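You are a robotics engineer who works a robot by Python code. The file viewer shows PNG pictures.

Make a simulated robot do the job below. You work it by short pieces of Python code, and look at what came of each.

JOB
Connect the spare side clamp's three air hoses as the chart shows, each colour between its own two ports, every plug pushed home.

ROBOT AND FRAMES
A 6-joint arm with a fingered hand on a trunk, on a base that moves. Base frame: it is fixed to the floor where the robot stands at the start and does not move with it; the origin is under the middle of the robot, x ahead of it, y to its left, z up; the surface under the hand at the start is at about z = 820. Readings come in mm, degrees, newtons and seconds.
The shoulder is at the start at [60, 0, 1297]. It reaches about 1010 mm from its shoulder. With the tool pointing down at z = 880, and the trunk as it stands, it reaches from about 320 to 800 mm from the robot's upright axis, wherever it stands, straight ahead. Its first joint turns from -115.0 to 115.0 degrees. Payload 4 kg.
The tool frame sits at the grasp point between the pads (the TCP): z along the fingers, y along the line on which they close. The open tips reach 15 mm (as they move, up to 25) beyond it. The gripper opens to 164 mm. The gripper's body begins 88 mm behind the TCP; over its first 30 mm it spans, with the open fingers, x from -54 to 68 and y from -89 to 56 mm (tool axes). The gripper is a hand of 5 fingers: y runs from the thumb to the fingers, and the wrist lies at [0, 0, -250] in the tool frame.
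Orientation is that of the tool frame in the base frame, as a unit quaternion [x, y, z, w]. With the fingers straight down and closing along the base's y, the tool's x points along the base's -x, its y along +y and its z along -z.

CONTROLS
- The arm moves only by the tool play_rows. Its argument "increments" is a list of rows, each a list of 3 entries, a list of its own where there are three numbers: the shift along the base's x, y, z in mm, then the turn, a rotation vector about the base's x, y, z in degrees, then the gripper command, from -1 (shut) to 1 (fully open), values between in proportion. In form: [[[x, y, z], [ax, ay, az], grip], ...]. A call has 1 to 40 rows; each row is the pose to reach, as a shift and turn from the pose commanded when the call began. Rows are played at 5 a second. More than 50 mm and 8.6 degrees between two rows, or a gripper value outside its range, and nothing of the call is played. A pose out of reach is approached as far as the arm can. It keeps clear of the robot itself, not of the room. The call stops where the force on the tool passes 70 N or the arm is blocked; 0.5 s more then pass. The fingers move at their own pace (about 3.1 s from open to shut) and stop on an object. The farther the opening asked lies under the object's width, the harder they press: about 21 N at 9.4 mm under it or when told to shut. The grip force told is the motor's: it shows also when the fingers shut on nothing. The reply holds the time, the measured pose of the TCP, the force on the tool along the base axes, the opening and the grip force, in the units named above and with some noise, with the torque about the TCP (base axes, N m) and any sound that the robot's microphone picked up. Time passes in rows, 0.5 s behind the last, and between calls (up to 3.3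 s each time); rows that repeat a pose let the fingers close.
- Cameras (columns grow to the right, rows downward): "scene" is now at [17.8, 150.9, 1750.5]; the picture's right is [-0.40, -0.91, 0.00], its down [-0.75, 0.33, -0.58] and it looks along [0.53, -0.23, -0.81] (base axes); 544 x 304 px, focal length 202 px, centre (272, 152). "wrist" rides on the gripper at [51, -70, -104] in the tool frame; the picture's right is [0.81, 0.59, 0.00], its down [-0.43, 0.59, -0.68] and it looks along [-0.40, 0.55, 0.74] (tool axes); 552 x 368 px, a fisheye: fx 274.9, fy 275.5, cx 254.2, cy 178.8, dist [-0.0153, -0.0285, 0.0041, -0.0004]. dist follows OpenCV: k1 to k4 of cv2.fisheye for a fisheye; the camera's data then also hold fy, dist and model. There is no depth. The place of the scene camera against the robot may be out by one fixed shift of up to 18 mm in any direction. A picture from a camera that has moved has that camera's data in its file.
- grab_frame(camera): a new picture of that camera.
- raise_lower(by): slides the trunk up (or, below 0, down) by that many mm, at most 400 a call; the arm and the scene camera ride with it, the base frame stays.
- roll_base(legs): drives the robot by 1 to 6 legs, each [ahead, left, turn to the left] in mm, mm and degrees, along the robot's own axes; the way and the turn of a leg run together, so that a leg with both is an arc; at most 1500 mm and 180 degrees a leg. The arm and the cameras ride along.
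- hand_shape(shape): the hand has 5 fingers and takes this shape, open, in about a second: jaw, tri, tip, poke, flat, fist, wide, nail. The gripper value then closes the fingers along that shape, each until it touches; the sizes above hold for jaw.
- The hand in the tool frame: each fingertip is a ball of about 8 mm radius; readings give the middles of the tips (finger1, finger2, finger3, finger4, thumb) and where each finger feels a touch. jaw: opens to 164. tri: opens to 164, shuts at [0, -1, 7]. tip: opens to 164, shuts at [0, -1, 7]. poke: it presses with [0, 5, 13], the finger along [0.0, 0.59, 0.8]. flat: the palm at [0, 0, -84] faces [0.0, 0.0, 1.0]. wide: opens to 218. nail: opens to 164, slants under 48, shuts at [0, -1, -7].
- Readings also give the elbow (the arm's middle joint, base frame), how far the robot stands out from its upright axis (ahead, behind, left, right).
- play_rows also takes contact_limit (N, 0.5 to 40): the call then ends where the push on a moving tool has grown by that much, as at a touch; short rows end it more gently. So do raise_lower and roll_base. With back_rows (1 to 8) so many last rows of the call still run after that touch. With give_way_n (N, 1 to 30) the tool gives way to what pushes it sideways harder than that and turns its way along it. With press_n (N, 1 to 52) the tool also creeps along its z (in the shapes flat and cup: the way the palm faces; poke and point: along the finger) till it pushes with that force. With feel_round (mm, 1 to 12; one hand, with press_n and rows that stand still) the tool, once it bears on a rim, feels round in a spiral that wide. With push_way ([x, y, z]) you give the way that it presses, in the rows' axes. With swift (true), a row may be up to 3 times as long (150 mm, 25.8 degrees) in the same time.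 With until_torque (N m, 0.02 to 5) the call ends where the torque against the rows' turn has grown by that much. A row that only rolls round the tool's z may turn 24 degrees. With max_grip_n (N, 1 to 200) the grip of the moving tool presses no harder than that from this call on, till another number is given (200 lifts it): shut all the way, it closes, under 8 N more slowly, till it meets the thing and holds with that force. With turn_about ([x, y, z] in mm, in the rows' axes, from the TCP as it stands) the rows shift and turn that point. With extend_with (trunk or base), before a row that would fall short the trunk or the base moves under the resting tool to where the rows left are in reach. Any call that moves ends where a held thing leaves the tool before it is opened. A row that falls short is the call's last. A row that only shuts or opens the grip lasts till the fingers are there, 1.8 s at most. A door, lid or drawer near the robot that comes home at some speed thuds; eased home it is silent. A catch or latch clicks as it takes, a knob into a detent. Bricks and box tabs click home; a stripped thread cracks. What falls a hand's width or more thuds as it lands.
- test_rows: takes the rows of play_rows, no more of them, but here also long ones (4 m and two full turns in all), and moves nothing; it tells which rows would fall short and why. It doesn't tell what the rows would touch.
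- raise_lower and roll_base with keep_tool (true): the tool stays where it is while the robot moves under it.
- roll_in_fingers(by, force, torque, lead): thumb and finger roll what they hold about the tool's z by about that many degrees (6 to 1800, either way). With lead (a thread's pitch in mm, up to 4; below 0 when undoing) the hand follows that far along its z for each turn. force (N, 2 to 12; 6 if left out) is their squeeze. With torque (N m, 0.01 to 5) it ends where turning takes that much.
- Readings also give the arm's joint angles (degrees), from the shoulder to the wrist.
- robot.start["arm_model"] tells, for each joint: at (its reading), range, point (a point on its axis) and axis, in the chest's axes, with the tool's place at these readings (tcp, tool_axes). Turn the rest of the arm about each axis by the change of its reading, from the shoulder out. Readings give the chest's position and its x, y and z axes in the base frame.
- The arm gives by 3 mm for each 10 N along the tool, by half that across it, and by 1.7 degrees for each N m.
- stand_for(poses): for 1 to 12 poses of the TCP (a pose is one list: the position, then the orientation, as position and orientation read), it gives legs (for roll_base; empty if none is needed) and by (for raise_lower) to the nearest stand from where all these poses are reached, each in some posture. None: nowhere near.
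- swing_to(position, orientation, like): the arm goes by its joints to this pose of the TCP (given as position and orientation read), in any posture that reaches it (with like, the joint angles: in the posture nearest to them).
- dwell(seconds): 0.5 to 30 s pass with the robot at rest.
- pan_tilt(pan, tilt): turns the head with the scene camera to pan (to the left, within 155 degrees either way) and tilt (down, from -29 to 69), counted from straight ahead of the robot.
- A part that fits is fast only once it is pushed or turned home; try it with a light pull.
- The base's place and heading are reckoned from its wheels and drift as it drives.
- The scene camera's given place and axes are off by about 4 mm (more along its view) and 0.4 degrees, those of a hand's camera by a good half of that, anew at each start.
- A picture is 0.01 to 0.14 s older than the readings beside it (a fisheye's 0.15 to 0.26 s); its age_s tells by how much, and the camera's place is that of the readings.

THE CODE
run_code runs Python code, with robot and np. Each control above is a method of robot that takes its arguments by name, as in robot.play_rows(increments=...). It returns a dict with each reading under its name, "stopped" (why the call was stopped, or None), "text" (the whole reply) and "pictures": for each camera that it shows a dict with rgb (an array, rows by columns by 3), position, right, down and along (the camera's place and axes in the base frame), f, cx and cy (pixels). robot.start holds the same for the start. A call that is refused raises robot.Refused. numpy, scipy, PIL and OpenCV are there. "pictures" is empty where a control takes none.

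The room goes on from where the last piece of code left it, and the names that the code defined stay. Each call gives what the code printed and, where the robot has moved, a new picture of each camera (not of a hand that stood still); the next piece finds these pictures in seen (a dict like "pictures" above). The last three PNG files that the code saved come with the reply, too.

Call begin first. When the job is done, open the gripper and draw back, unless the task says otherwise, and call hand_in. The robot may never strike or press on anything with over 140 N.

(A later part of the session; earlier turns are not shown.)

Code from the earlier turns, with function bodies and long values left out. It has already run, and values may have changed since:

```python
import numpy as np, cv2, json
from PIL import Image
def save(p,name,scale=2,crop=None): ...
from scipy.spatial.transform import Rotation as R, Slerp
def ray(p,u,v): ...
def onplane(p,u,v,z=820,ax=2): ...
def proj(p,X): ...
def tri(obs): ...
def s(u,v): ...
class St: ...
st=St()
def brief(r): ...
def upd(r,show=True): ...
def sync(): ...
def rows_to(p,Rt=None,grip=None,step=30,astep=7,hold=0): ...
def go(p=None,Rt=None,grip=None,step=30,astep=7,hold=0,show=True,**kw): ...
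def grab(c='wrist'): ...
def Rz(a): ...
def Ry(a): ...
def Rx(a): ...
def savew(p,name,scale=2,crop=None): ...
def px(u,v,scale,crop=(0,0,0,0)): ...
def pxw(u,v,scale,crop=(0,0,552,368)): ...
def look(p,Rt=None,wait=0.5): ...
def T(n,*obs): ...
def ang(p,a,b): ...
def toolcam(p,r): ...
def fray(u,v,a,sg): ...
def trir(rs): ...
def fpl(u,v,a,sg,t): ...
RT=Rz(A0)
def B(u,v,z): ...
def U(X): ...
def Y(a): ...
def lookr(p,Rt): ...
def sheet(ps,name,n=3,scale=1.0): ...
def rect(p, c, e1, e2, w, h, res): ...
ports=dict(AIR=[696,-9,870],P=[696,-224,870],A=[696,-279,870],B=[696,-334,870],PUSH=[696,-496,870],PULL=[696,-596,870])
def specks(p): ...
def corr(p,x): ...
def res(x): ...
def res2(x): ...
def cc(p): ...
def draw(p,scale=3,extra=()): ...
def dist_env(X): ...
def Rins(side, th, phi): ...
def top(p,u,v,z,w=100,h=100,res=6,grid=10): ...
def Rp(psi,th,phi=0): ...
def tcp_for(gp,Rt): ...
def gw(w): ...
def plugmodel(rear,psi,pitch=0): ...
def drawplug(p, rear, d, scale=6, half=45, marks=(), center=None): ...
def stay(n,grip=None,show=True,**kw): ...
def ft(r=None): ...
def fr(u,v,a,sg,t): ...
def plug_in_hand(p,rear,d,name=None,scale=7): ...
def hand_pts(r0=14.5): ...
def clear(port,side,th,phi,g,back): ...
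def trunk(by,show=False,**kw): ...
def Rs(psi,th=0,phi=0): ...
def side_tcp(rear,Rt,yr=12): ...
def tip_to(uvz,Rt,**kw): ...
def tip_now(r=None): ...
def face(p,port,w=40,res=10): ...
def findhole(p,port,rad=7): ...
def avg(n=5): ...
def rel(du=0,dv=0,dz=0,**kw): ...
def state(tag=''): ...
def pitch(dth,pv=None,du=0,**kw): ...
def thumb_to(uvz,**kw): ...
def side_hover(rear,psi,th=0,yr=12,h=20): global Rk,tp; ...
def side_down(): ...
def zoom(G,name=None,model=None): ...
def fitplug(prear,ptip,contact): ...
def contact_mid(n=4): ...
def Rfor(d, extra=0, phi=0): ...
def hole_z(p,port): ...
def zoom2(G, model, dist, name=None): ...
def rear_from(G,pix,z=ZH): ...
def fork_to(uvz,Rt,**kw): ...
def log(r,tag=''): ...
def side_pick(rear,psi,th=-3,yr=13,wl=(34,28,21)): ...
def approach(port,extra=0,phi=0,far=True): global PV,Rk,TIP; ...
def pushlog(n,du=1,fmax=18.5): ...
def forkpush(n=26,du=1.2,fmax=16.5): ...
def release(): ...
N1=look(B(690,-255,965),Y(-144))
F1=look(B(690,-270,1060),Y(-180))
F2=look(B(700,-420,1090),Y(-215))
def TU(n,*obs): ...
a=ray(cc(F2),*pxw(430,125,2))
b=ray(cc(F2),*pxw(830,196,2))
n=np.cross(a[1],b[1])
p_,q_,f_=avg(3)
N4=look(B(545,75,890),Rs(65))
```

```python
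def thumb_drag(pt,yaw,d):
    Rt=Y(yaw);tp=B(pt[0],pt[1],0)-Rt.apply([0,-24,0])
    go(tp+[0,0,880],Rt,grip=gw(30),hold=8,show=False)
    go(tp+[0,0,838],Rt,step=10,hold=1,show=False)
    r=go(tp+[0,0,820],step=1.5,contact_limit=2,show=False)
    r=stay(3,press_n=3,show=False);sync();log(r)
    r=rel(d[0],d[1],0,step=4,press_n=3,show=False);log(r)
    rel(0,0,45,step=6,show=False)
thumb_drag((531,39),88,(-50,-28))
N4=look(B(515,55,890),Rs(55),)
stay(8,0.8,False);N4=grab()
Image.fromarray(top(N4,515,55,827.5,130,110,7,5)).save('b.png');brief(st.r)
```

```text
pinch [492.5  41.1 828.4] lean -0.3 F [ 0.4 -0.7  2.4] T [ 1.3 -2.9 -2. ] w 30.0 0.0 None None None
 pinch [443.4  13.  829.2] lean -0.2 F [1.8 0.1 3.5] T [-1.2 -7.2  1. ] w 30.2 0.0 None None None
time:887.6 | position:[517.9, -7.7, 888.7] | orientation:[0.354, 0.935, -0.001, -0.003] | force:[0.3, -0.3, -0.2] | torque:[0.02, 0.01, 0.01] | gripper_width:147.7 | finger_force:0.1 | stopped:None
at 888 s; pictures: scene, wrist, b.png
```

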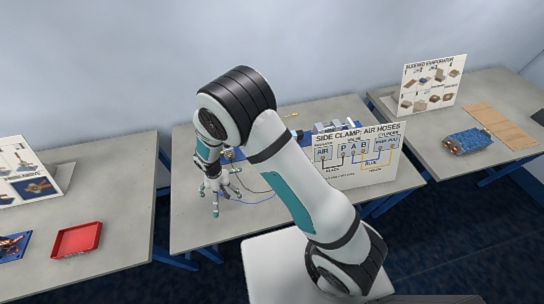

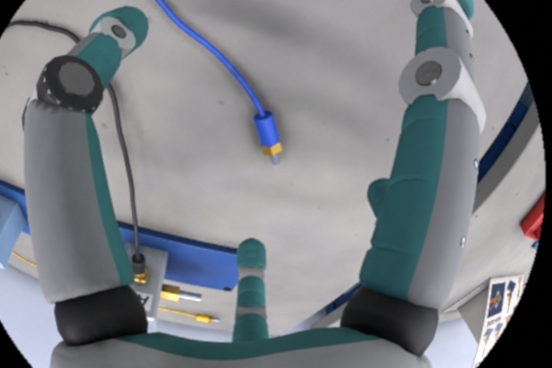

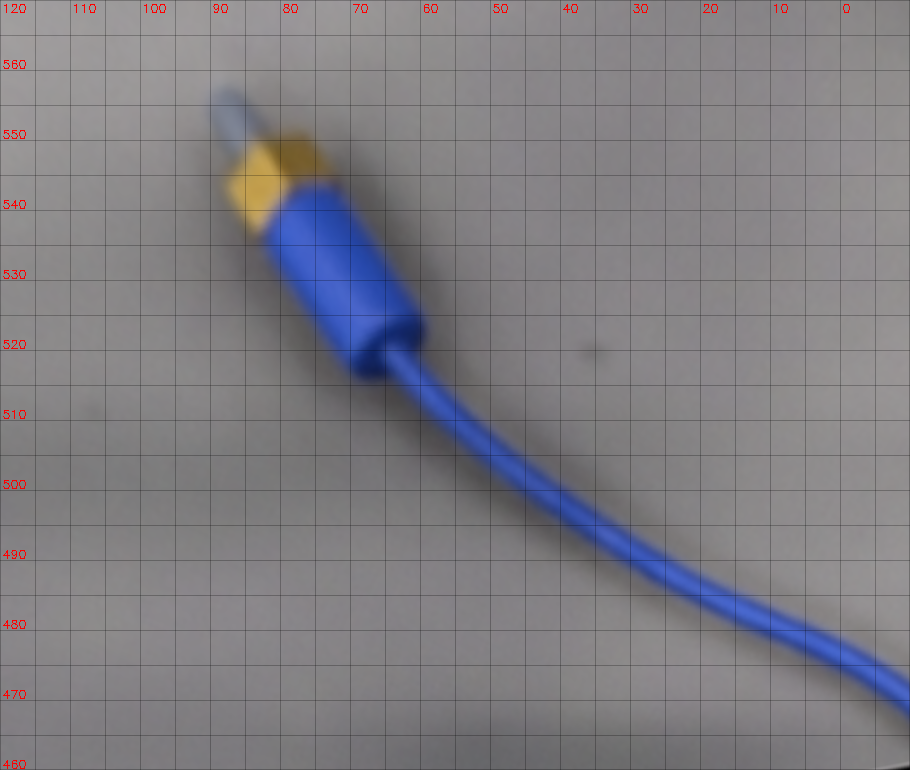

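```python
ports['B']=np.array([697.8,-329,870.8]);ports['PUSH']=np.array([698,-496,870.8]);ports['PULL']=np.array([698.5,-596,870.8])
PV=np.array([0,15,-6.5])
side_pick([520.5,65,827.5],33,-3,13)
cm=contact_mid();print(cm)
G=grab();zoom(G,'a.png');
```

```text
time:894.1 | position:[511.8, -2.8, 823.2] | orientation:[0.525, 0.851, -0.021, -0.014] | force:[0.5, -0.3, 0.2] | torque:[0.02, 0.01, -0.02] | gripper_width:42.9 | finger_force:0.0 | stopped:stopped in row 8: the force on the tool changed by as much as was asked; the commanded pose now lies on the row's line, as far along as the tool got
   >> touch: [-, [16.1, 24.1, 0.2], -, -, -]
   tips [[110.4, -36.6, -8.6], [17.6, 23.9, -6.2], [-18.3, 24.1, -7.1], [-112.8, -36.6, -11.2], [0.0, -29.9, -7.4]]
 pinch [521.4  65.3 828.7] lean -2.5 F [ 0.2  0.1 -0.1] T [-4.2  1.5  0. ] w 34.5 0.1 None None None
 pinch [521.3  65.3 829.1] lean -2.5 F [-0.1 -0.2  0.5] T [-0.8 -2.1  2. ] w 28.5 0.1 [None, [7.2, 18.9, -5.7], [-8.6, 16.7, -3.5], None, None] None None
 pinch [521.3  65.2 829.3] lean -2.5 F [-0.2 -0.2  1.7] T [ 3.3 -2.6 -1. ] w 20.6 0.1 [None, [6.8, 16.5, -6.6], [-6.9, 14.3, -5.2], None, None] None None
 pinch [522.   66.2 868.8] lean -2.5 F [-0.  -0.  -0.1] T [ 2.9  1.3 -1. ] w 20.7 0.0 [None, [7.1, 16.2, -5.6], [-7.0, 14.3, -5.8], None, None] None None
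   tips [[113.2, -36.8, -11.8], [12.2, 14.5, -7.8], [-11.5, 15.1, -6.0], [-109.1, -35.2, -6.8], [-0.2, -18.6, -7.0]]
[ 0.1 14.8 -6.8]
at 904 s; pictures: scene, wrist, b.png, a.png
```

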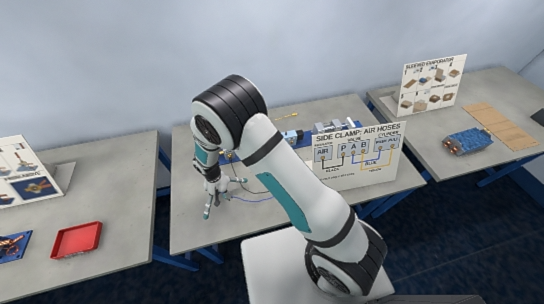

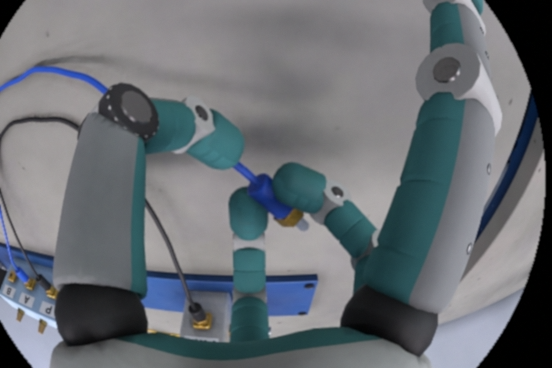

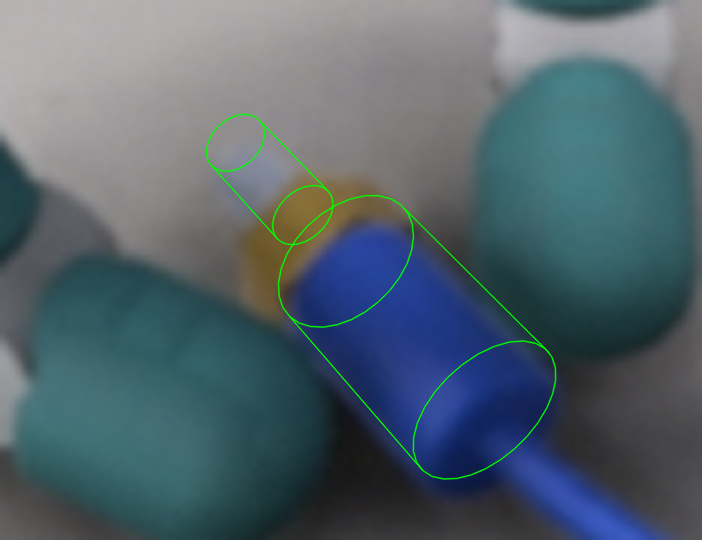

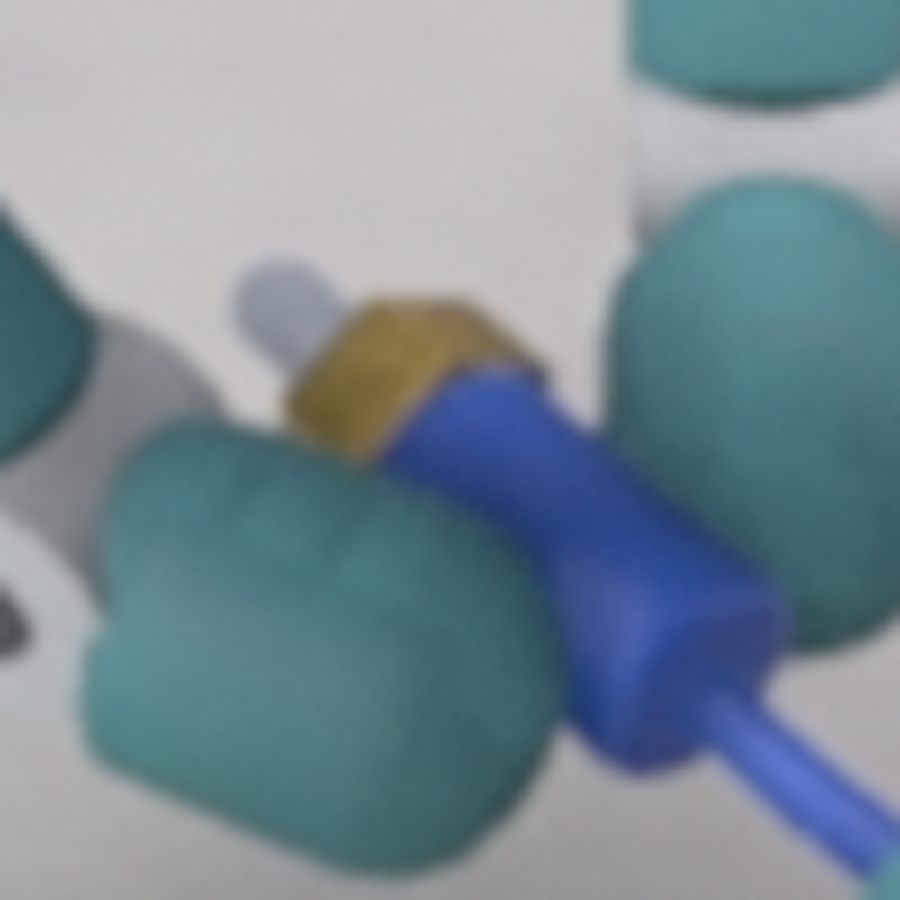

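```python
PR,PD=fitplug((692,678),(275,298),cm)
zoom(G,'a.png',(PR,PD))
r=go(B(505,0,950),Rs(30),step=15,astep=3,show=False);log(r)
r=go(B(490,-100,1050),Rs(15),step=15,astep=3,hold=2,show=False);log(r)
print(r['joint angles'],r['chest position'])
```

```text
rear [-0.3  7.2 -7.1] yaw(to +x) 1.7 pitch(nose to +z) 1.5 tip [ 1.1 50.7 -5.9] res [ 0.  -0.   0.  -0.   0.2 -0.   0.1]
 pinch [517.9   5.6 956.1] lean -0.3 F [-0.5  1.  -0.2] T [-6.3  2.3  1. ] w 21.0 0.0 [None, [7.0, 16.4, -5.8], [-6.9, 14.9, -5.2], None, None] None None
 pinch [ 504.3  -95.8 1054.4] lean -0.5 F [-0.3 -0.1 -0.1] T [-0.1  1.   3. ] w 20.9 0.1 [None, [6.8, 16.2, -7.5], [-6.2, 15.2, -5.6], None, None] None None
[-18.6, 11.7, 0.0, 130.4, 0.3, 38.2, 3.5] [36.3, -230.0, 1256.4]
at 911 s; pictures: scene, wrist, a.png
```

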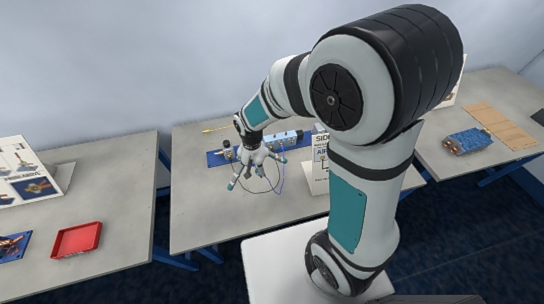

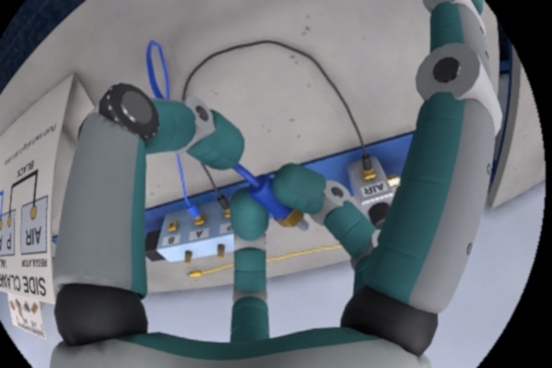

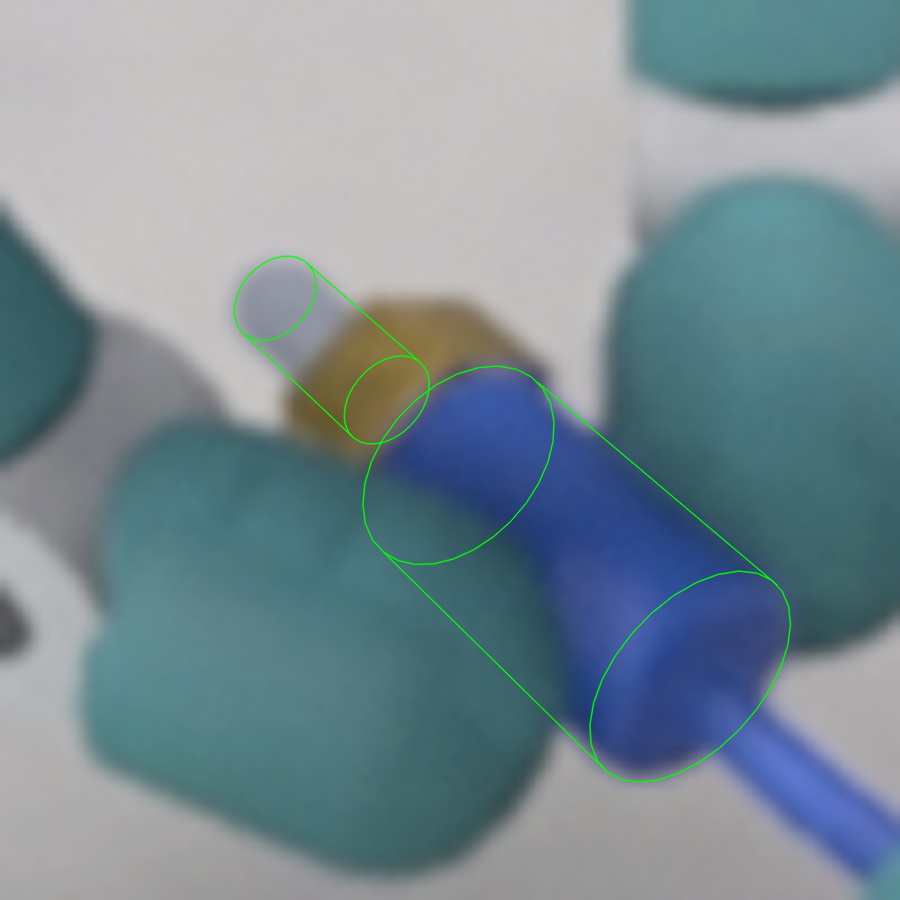

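```python
from scipy.spatial import cKDTree
def quad(a,b,c,d,n=60):
    a,b,c,d=map(lambda x:np.array(x,float),(a,b,c,d));t=np.linspace(0,1,n)[:,None,None];s=np.linspace(0,1,n)[None,:,None]
    return ((a*(1-s)+b*s)*(1-t)+(d*(1-s)+c*s)*t).reshape(-1,3)
CH={'TL':(560,-347,1088),'TR':(532,-763,1088),'BL':(415,-338,825),'BR':(388,-754,825)}
finL=[(583,-431,828),(522,-427,1028),(425,-421,828)];finR=[(568,-680,828),(506,-676,1028),(409,-670,828)]
CP=np.vstack([quad(CH['TL'],CH['TR'],CH['BR'],CH['BL'],100),quad(finL[0],finL[1],finL[1],finL[2]),quad(finR[0],finR[1],finR[1],finR[2]),quad((598,-350,828),(571,-766,828),(388,-754,828),(415,-338,828))])
KD=cKDTree(CP)
edges=[(CH['TL'],CH['TR']),(CH['TL'],CH['BL']),(CH['TR'],CH['BR']),(finL[0],finL[1]),(finR[0],finR[1]),((598,-350,828),(571,-766,828))]
def hand_model(r0=17):
    P,N=hand_pts(r0);S=[(p,9.5,n) for p,n in zip(P,N)]
    S.append((np.array([57,-78,-115.]),28,'cam'))
    for z in range(-115,-251,-15): S.append((np.array([0,0,z],float),57 if z<-200 or z>-140 else 50,'body%d'%z))
    return np.array([s[0] for s in S]),np.array([s[1] for s in S]),[s[2] for s in S]
def clearance(pU,Rt,r0=17):
    P,rad,N=hand_model(r0);RU=RT.inv()*Rt
    X=np.array(pU)+RU.apply(P)
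    d=KD.query(X)[0]-rad;i=d.argmin()
    d2,w=dist_env(X);d2=d2-rad;j=d2.argmin()
    return (round(d[i]),N[i]),(round(d2[j]),N[j],w[j])
r=trunk(110);print(r['chest position'],U(st.p))
r=go(B(520,-230,1200),Rs(5),step=15,astep=3,show=False);log(r)
r=go(B(580,-330,1210),Rs(0),step=15,astep=3,hold=2,show=False);log(r)
G=grab();Image.fromarray(draw(G,2,edges)).save('a.png')
print(r['joint angles'],U(r['elbow']))
TIP=PR+43.5*PD
for phi in (0,6,10,14):
    for ex in(0,4,8):
        Rk=Rfor(PD,ex,phi)
        print(phi,ex,[clearance(np.array(ports['PUSH'])+[du,0,0]-U(Rk.apply(TIP)),Rk) for du in(-20,-5,13)])
print(U(Rs(0,0,10).apply([0,0,-1])))
```

```text
[36.9, -229.6, 1366.6] [ 489.   -99.4 1157.8]
 pinch [ 535.1 -229.8 1207.8] lean 0.4 F [ 0.6 -0.6  0.2] T [ 1.3 -2.9  3. ] w 20.9 0.1 [None, [5.8, 15.7, -5.7], [-6.7, 15.6, -6.1], None, None] None None
 pinch [ 595.6 -330.6 1217. ] lean 0.2 F [ 0.3 -0.4 -0.3] T [ 3.3 -2.6  2. ] w 20.8 0.1 [None, [6.5, 16.5, -5.9], [-5.9, 14.9, -6.3], None, None] None None
[13.2, 16.2, 0.0, 114.4, 0.2, 49.3, -13.2] [ 252.8 -260.6 1697. ]
0 0 [((-15, 'cam'), (21, np.str_('f2'), 'c1')), ((-2, 'cam'), (9, np.str_('f2'), 'c1')), ((14, 'cam'), (-9, np.str_('f3'), 'rods'))]
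0 4 [((-19, 'cam'), (22, np.str_('f4'), 'table')), ((-11, 'cam'), (10, np.str_('f2'), 'c1')), ((5, 'cam'), (-7, np.str_('f3'), 'rods'))]
0 8 [((-19, 'cam'), (17, np.str_('f4'), 'table')), ((-18, 'cam'), (12, np.str_('f2'), 'c1')), ((-4, 'cam'), (-5, np.str_('f3'), 'rods'))]
6 0 [((-5, 'cam'), (19, np.str_('f4'), 'table')), ((5, 'cam'), (6, np.str_('f2'), 'c1')), ((20, 'cam'), (-9, np.str_('f3'), 'rods'))]
6 4 [((-9, 'cam'), (13, np.str_('f4'), 'table')), ((-3, 'cam'), (8, np.str_('f2'), 'c1')), ((11, 'cam'), (-7, np.str_('f3'), 'rods'))]
6 8 [((-15, 'body-235'), (8, np.str_('f4'), 'table')), ((-9, 'cam'), (8, np.str_('f4'), 'table')), ((2, 'cam'), (-5, np.str_('f3'), 'rods'))]
10 0 [((3, 'cam'), (13, np.str_('f4'), 'table')), ((11, 'cam'), (5, np.str_('f2'), 'c1')), ((24, 'cam'), (-9, np.str_('f3'), 'rods'))]
10 4 [((-1, 'cam'), (7, np.str_('f4'), 'table')), ((3, 'cam'), (7, np.str_('f2'), 'c1')), ((15, 'cam'), (-7, np.str_('f3'), 'rods'))]
10 8 [((-15, 'body-250'), (2, np.str_('f4'), 'table')), ((-2, 'cam'), (2, np.str_('f4'), 'table')), ((7, 'cam'), (-5, np.str_('f3'), 'rods'))]
14 0 [((7, np.str_('f4')), (7, np.str_('f4'), 'table')), ((17, 'cam'), (4, np.str_('f2'), 'c1')), ((29, 'cam'), (-9, np.str_('f3'), 'rods'))]
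14 4 [((2, 'body-235'), (2, np.str_('f4'), 'table')), ((10, 'cam'), (2, np.str_('f4'), 'table')), ((21, 'cam'), (-7, np.str_('f3'), 'rods'))]
14 8 [((-14, 'body-250'), (-4, np.str_('f4'), 'table')), ((0, 'body-250'), (-4, np.str_('f4'), 'table')), ((13, 'cam'), (-5, np.str_('f2'), 'c1'))]
[ 0.  -0.2  1. ]
at 917 s; pictures: scene, wrist, a.png
```

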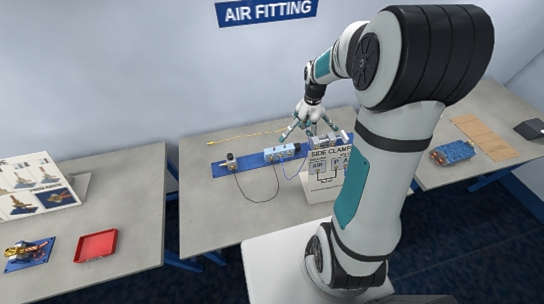

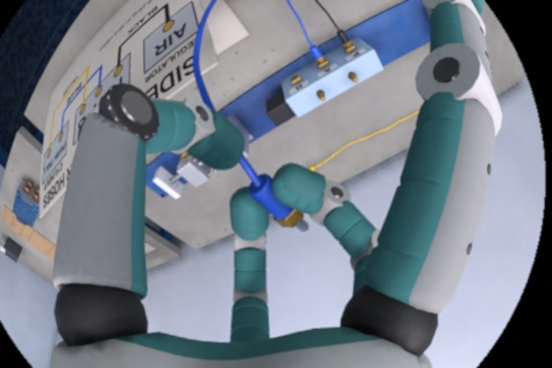

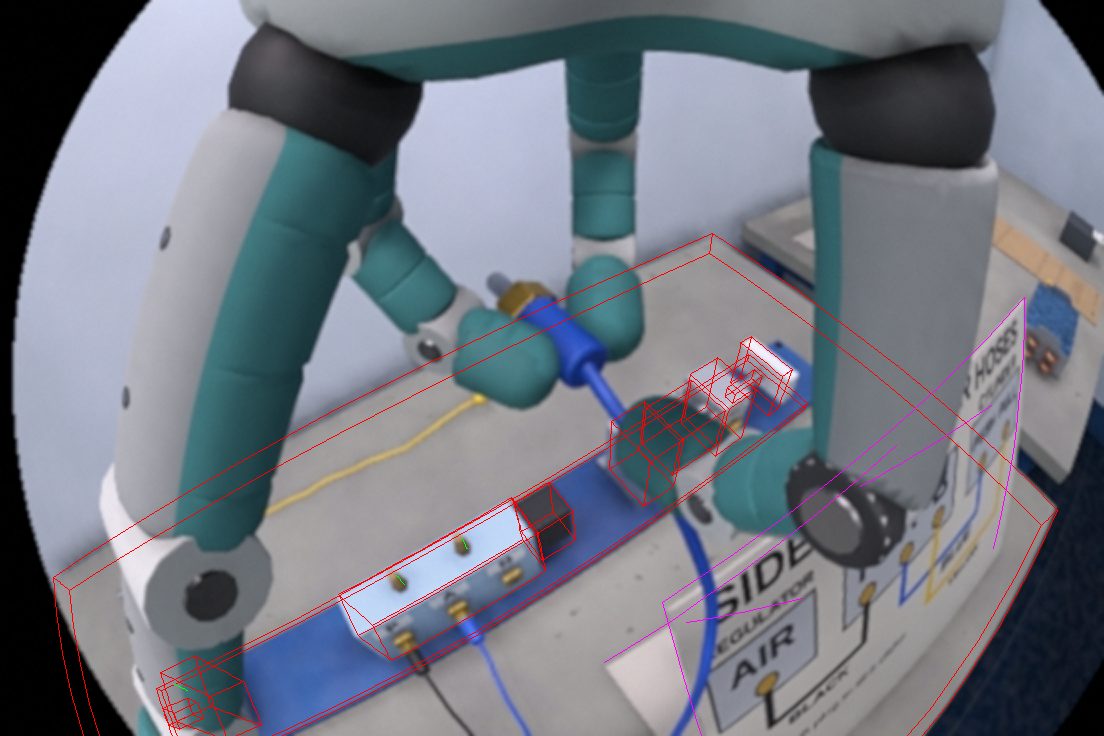

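```python
r=go(B(660,-290,1200),Rs(-15),step=12,astep=3,show=False);log(r)
r=go(B(730,-330,1150),Rs(-30),step=12,astep=3,hold=2,show=False);log(r)
G=grab();Image.fromarray(draw(G,2,edges)).save('a.png')
S=robot.grab_frame(camera='scene')['pictures']['scene']
Image.fromarray(cv2.resize(S['rgb'][90:230,220:400],None,fx=5,fy=5,interpolation=cv2.INTER_CUBIC)).save('b.png')
```

```text
pinch [ 673.7 -295.5 1208.1] lean 0.5 F [ 0.5  1.3 -0.1] T [2.9 1.3 1. ] w 20.9 0.1 [None, [6.7, 15.8, -6.0], [-5.6, 14.4, -5.9], None, None] None None
 pinch [ 743.4 -338.2 1157.7] lean 0.1 F [ 0.4 -0.2 -0.2] T [ 2.1 -0.8 -4. ] w 20.9 0.0 [None, [6.5, 15.2, -6.4], [-5.5, 14.8, -6.2], None, None] None None
at 922 s; pictures: scene, wrist, a.png, b.png
```

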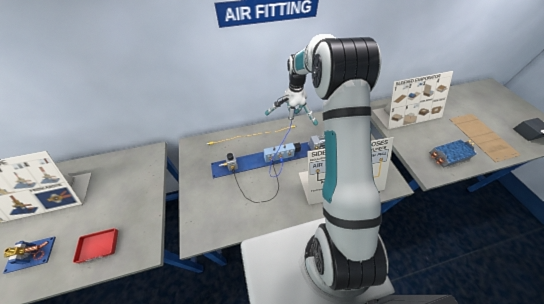

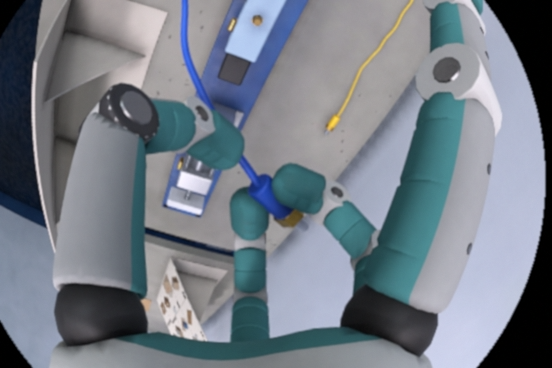

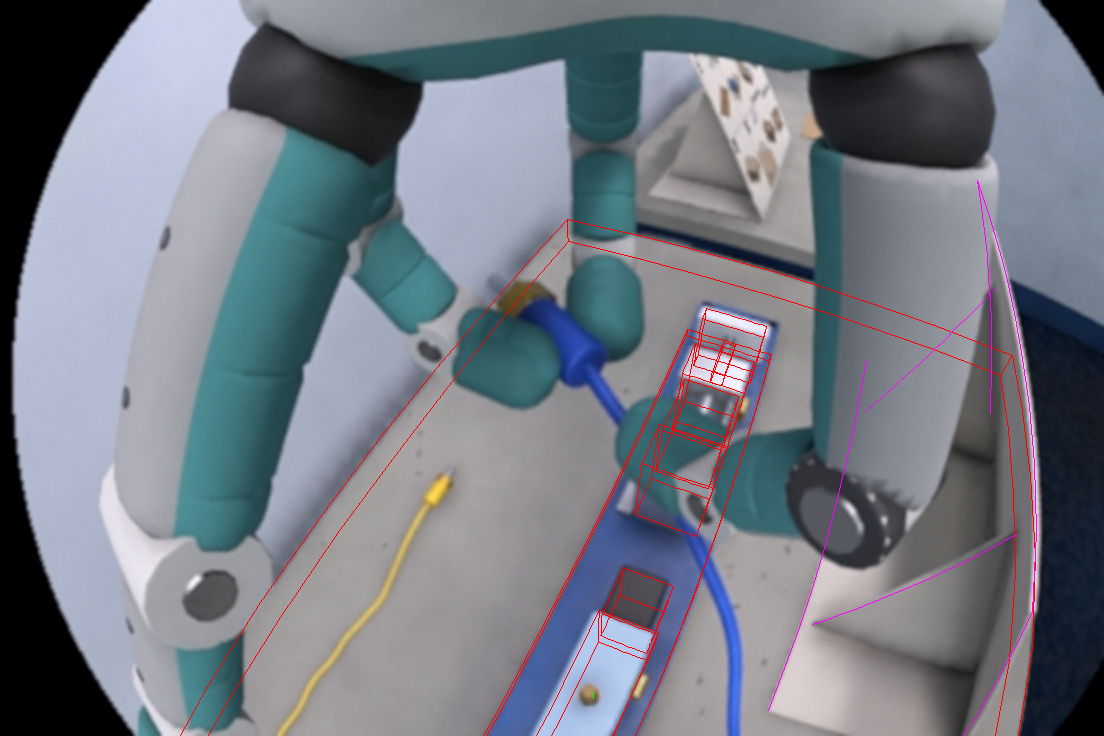

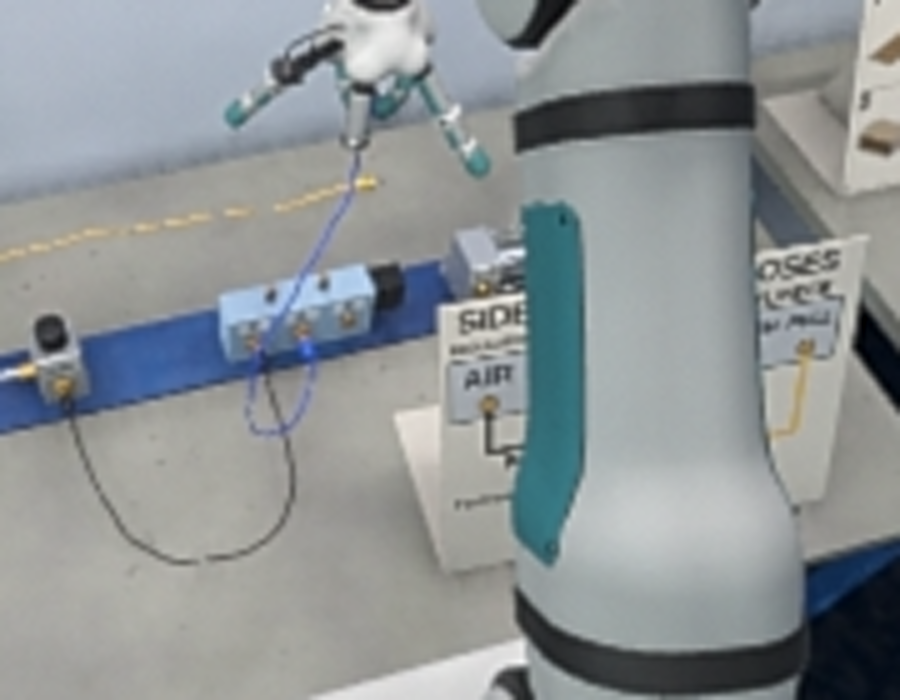

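```python
def pathcheck(wps,r0=17):
    p0,q0=U(st.p),st.R
    for p1,q1 in wps:
        res=[clearance(p0+(np.array(p1)-p0)*t,R.from_rotvec((q1*q0.inv()).as_rotvec()*t)*q0,r0) for t in np.linspace(0,1,8)]
        print(np.round(p1),min((a for a,b in res),key=lambda x:x[0]),min((b for a,b in res),key=lambda x:x[0]))
        p0,q0=np.array(p1,float),q1
Rk=Rfor(PD,0,12)
def tcpU(tipU,Rt): return np.array(tipU,float)-U(Rt.apply(TIP))
P=np.array(ports['PUSH'])
wps=[((740,-480,1050),Rs(-30)),((700,-496,975),Rs(-15,0,8)),(tcpU(P+[10,0,68],Rk),Rk),(tcpU(P+[-14,0,60],Rk),Rk),(tcpU(P+[-14,0,0],Rk),Rk)]
pathcheck(wps)
for p_,q_ in wps[:2]:
    r=go(B(*p_),q_,step=10,astep=3,hold=1,show=False);log(r)
print(r['joint angles'],U(r['elbow']))
G=grab();Image.fromarray(draw(G,2,edges)).save('a.png')
S=robot.grab_frame(camera='scene')['pictures']['scene']
Image.fromarray(cv2.resize(S['rgb'][90:230,220:400],None,fx=5,fy=5,interpolation=cv2.INTER_CUBIC)).save('b.png')
```

```text
[ 740 -480 1050] (89, np.str_('f4e')) (129, np.str_('f1'), 'valve')
[ 700 -496  975] (53, 'cam') (61, np.str_('f4'), 'c2')
[ 657. -494.  932.] (11, 'cam') (25, np.str_('f3'), 'c1')
[ 633. -494.  924.] (-6, 'cam') (25, np.str_('f3'), 'c1')
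[ 633. -494.  864.] (-6, 'cam') (10, np.str_('f4'), 'table')
 pinch [ 753.6 -488.7 1056.8] lean 0.3 F [-0.7 -0.4 -0.2] T [-1.2  1.9  1. ] w 20.9 0.1 [None, [6.0, 15.3, -5.9], [-5.2, 14.4, -5.6], None, None] None None
 pinch [ 714.8 -502.5  982.3] lean 2.5 F [ 0.4 -0.1 -0.2] T [ 4.1 -0.5  1. ] w 20.9 0.0 [None, [6.3, 14.7, -5.9], [-5.4, 14.4, -6.3], None, None] None None
[28.4, 63.5, 0.0, 72.6, 11.1, 45.7, -20.7] [ 412.5 -383.9 1487.5]
at 929 s; pictures: scene, wrist, a.png, b.png
```

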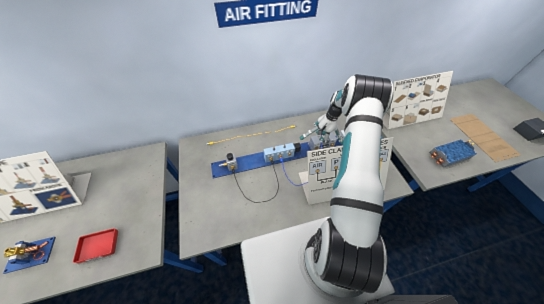

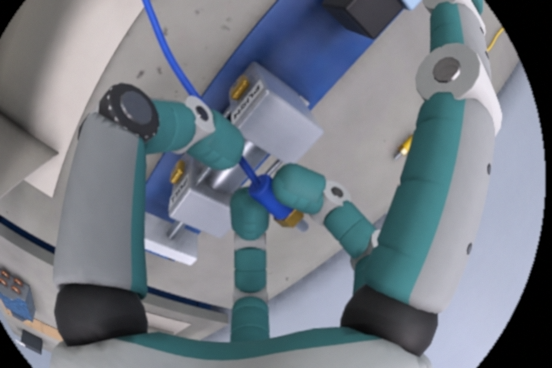

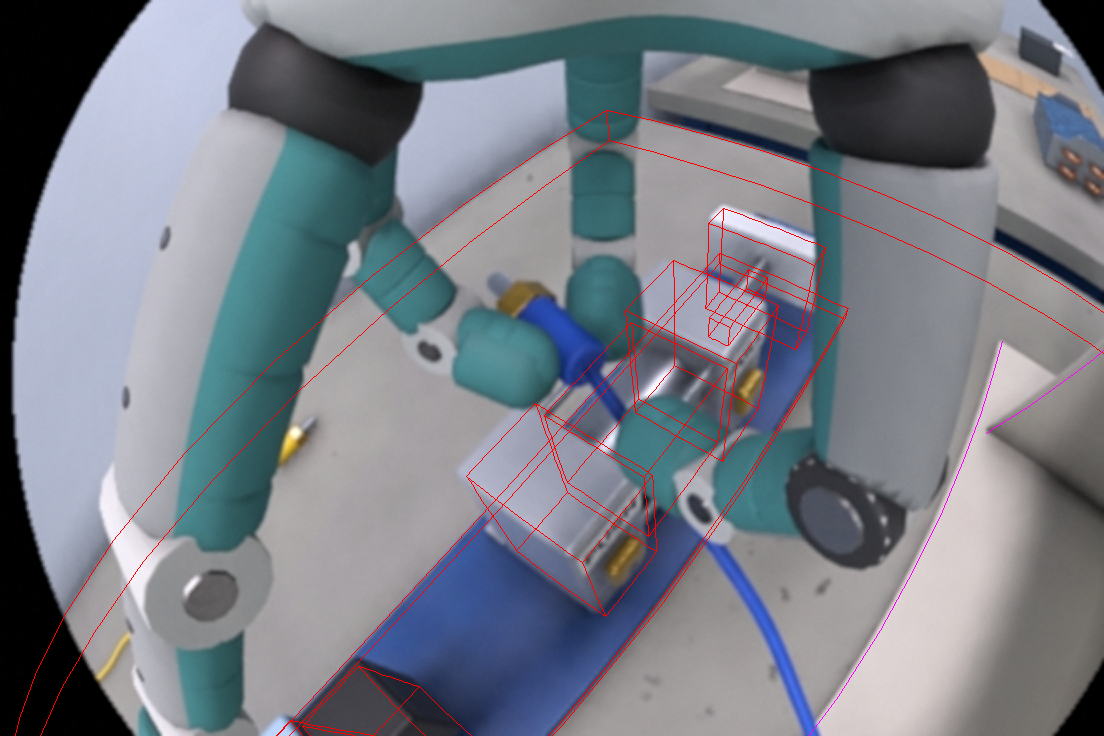

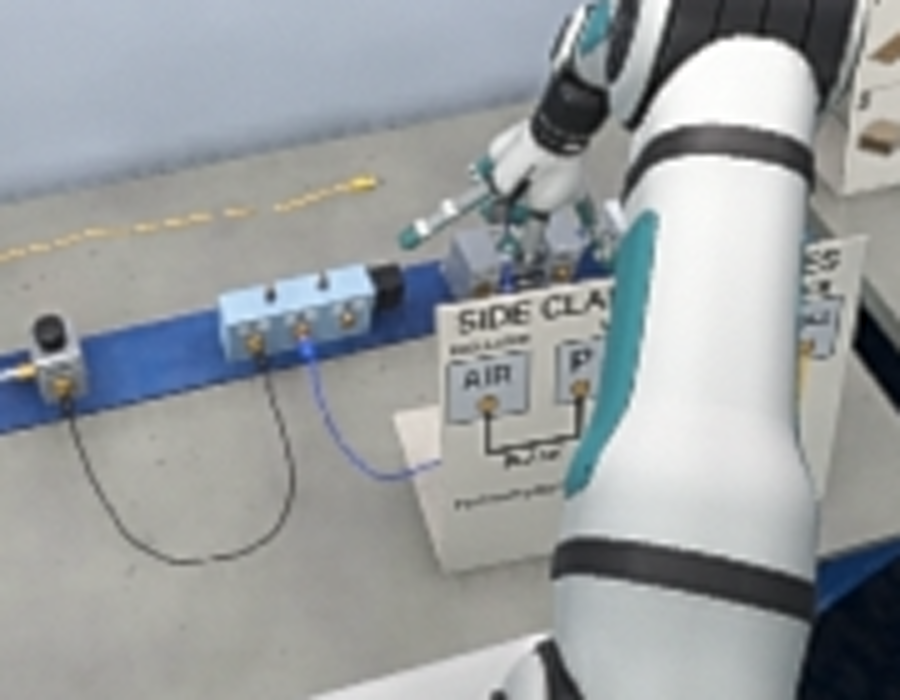

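```python
for ex in(-4,-7,-10):
    Rl=Rfor(PD,ex,12)
    wps=[(tcpU(P+[15,0,66],Rl),Rl),(tcpU(P+[-10,0,50],Rl),Rl),(tcpU(P+[-13,0,25],Rl),Rl),(tcpU(P+[-14,0,0],Rk),Rk)]
    print(ex);pathcheck(wps)
```

```text
-4
[ 662. -495.  933.] (19, 'cam') (22, np.str_('f3'), 'c1')
[ 637. -495.  917.] (4, 'cam') (21, np.str_('f3'), 'c1')
[ 634. -495.  892.] (4, 'cam') (19, np.str_('f3'), 'rods')
[ 633. -494.  864.] (9, 'cam') (10, np.str_('f4'), 'table')
-7
[ 662. -496.  936.] (21, 'cam') (23, np.str_('f3'), 'c1')
[ 637. -496.  920.] (7, 'cam') (22, np.str_('f3'), 'c1')
[ 634. -496.  895.] (7, 'cam') (18, np.str_('f3'), 'rods')
[ 633. -494.  864.] (9, 'cam') (10, np.str_('f4'), 'table')
-10
[ 662. -496.  939.] (25, 'cam') (24, np.str_('f3'), 'c1')
[ 637. -496.  923.] (10, 'cam') (23, np.str_('f3'), 'c1')
[ 634. -496.  898.] (10, 'cam') (16, np.str_('f3'), 'rods')
[ 633. -494.  864.] (9, 'cam') (10, np.str_('f4'), 'table')
at 929 s; pictures: none, as the robot has not moved
```

```python
Rl=Rfor(PD,-10,12)
wps=[(tcpU(P+[15,0,66],Rl),Rl),(tcpU(P+[-8,0,48],Rl),Rl),(tcpU(P+[-13,0,22],Rl),Rl),(tcpU(P+[-16,0,2],Rk),Rk)]
for p_,q_ in wps:
    r=go(B(*p_),q_,step=5,astep=2,hold=1,show=False,contact_limit=4);log(r)
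    if r['stopped']: break
stay(3,show=False)
G=grab();zoom(G,'a.png',(PR,PD));Image.fromarray(face(G,'PUSH',60,8)).save('b.png')
print(hole_z(G,'PUSH'),st.r['joint angles'])
```

```text
pinch [ 678.3 -499.   942.6] lean -8.1 F [-0.3 -0.2 -0.5] T [ 3.6  3.4 -2. ] w 20.9 0.0 [None, [6.0, 14.5, -6.0], [-6.5, 14.5, -5.4], None, None] None None
 pinch [ 655.9 -497.4  926. ] lean -8.1 F [-0.1 -0.4 -0.5] T [ 4.1 -0.5  3. ] w 21.1 0.0 [None, [5.7, 15.2, -5.3], [-6.2, 15.1, -6.5], None, None] None None
 pinch [ 649.2 -498.   898.4] lean -8.1 F [-0.7  0.8  0.7] T [-1.4 -5.2  3. ] w 21.1 0.1 [None, [6.3, 14.5, -6.9], [-6.1, 14.9, -6.6], None, None] None None
 pinch [ 647.2 -496.8  873.6] lean 1.7 F [-0.6  0.  -0.1] T [ 1.1 -0.9  0. ] w 21.1 0.1 [None, [6.2, 15.4, -6.5], [-6.7, 15.4, -6.5], None, None] None None
[ 694.9 -494.6  870.8] [32.8, 72.6, 0.0, 75.5, 18.0, 38.3, -45.5]
at 938 s; pictures: scene, wrist, a.png, b.png
```

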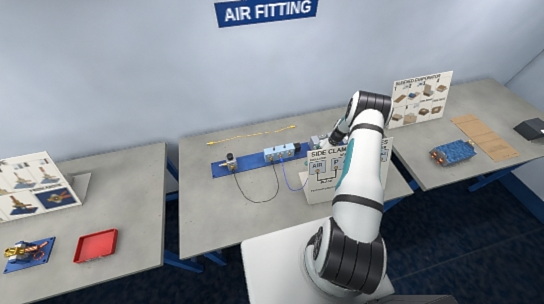

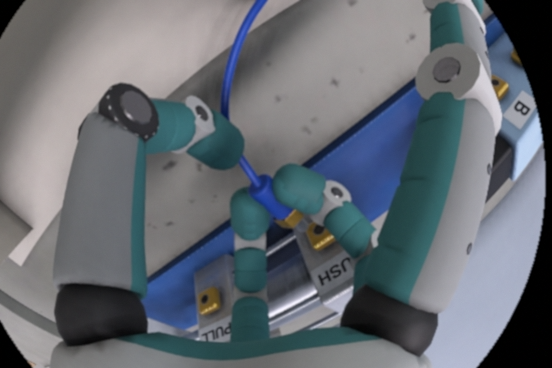

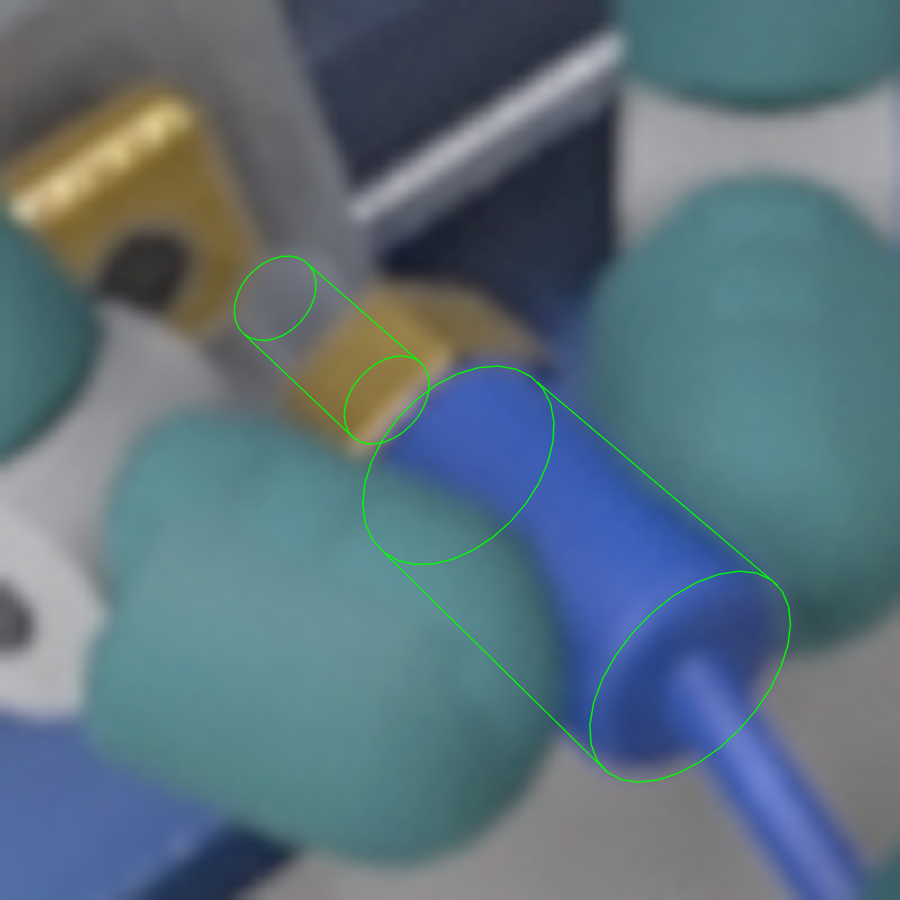

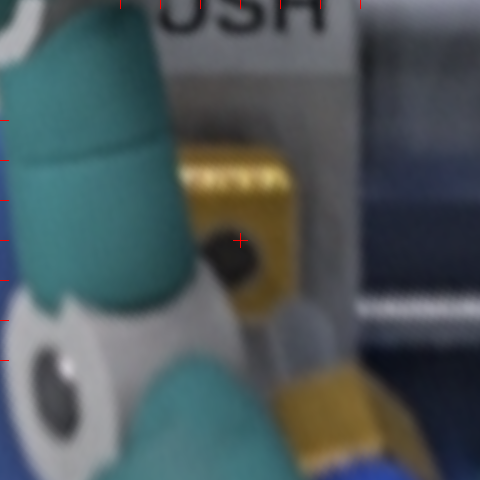

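```python
cm=contact_mid();print(cm)
G=grab();zoom(G,'b.png')
print(hole_z(G,'PUSH'),hole_z(grab(),'PUSH'))
PR,PD=fitplug((682,665),(273,292),cm)
TIP=PR+43.5*PD;Rk=Rfor(PD,0,12)
ports['PUSH']=np.array([695.5,-495,870.8]);P=ports['PUSH']
tip_to(P+[-14,0,0],Rk,step=2,astep=1,hold=3,show=False);e1=hole_z(grab(),'PUSH');print(e1)
tip_to(P+[-6,0,0],Rk,step=2,hold=3,show=False);state()
zoom2(grab(),(PR,PD),6,'a.png');
```

```text
[ 0.2 15.5 -5.5]
[ 694.9 -494.6  870.8] [ 694.9 -494.6  870.8]
rear [-0.8  9.  -6.1] yaw(to +x) 1.6 pitch(nose to +z) 1.5 tip [ 0.4 52.5 -5. ] res [ 0.3 -0.3  0.1 -0.1  1.1 -0.   0.7]
[ 697.4 -493.8  870.8]
 tip [ 689.2 -497.3  871.2] F [ 0.1 -0.  -0.2] touch [None, [6.2, 15.2, -5.8], [-5.2, 15.2, -5.4], None, None]
at 945 s; pictures: scene, wrist, b.png, a.png
```

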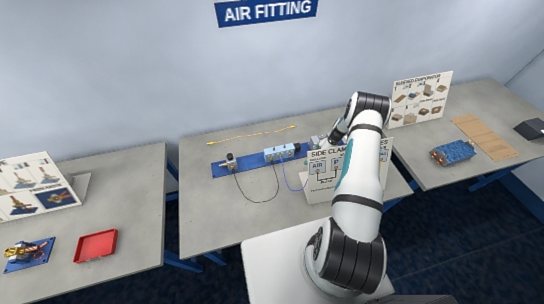

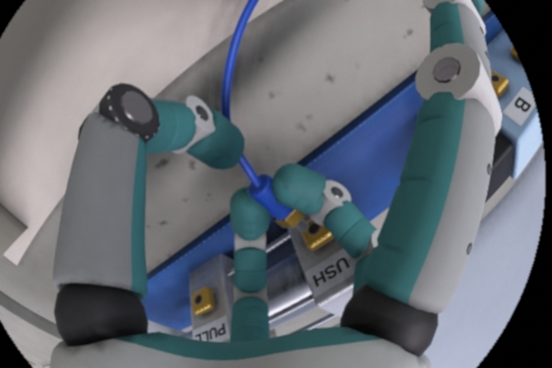

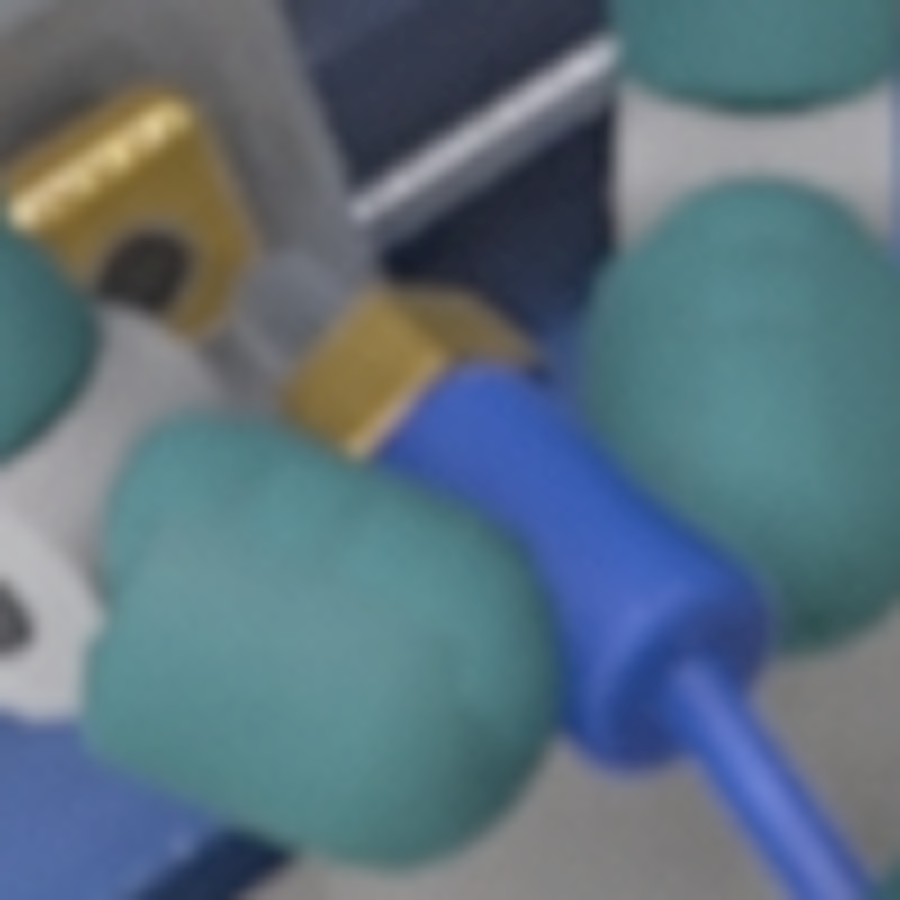

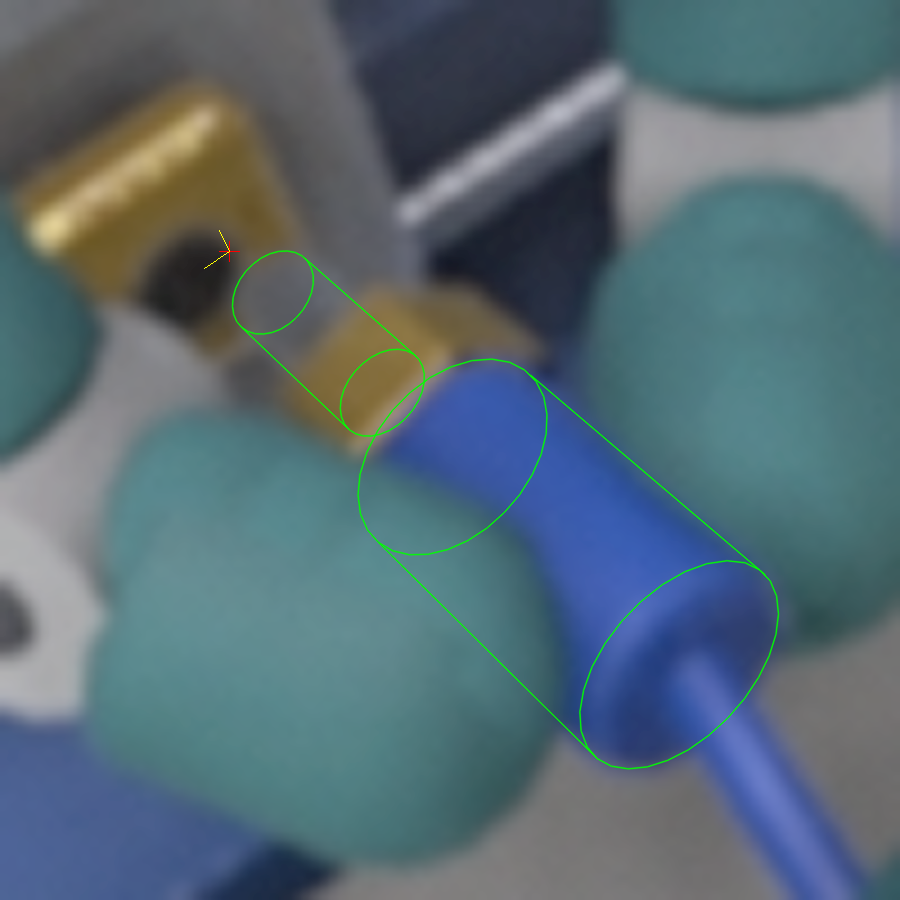

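```python
rel(2.5,3.2,0,step=1.5,hold=3,show=False);state()
zoom2(grab(),(PR,PD),3.5,'a.png');
```

```text
tip [ 692.9 -493.5  872.3] F [-0.1 -0.2 -0.2] touch [None, [6.2, 15.1, -6.0], [-6.0, 15.0, -6.2], None, None]
at 947 s; pictures: scene, wrist, a.png
```

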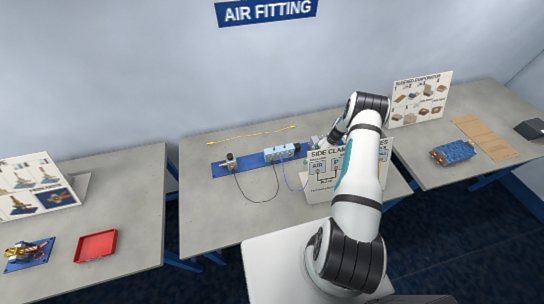

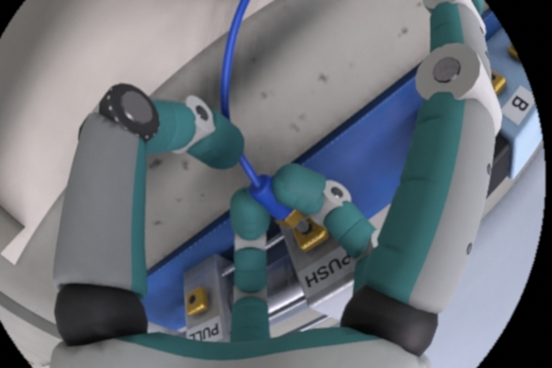

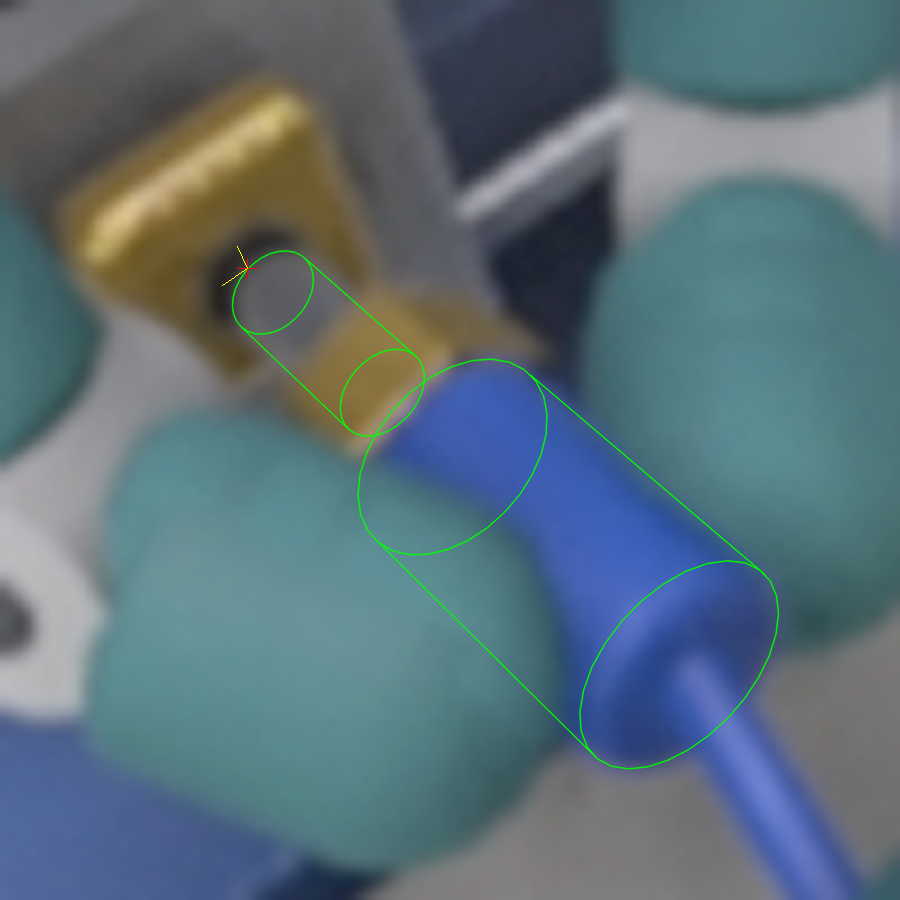

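```python
rel(0,0,-1,hold=2,show=False)
r=rel(14,step=1,contact_limit=3.5,show=False);log(r);state()
zoom(grab(),'a.png',(PR,PD));
```

```text
pinch [ 662.2 -492.6  869.8] lean 1.7 F [-2.4  0.3  0.7] T [-2.1  0.8  3. ] w 21.8 0.2 [None, [5.4, 15.4, -6.2], [-5.8, 14.8, -5.5], None, None] None stopped in row 11: the force on the tool changed by as much as was asked; the commanded pose now lies on the row's line, as far along as the tool got
 tip [ 698.9 -493.1  870.3] F [-1.   0.2 -0.3] touch [None, [6.7, 14.5, -6.3], [-5.3, 15.1, -6.5], None, None]
at 952 s; pictures: scene, wrist, a.png
```

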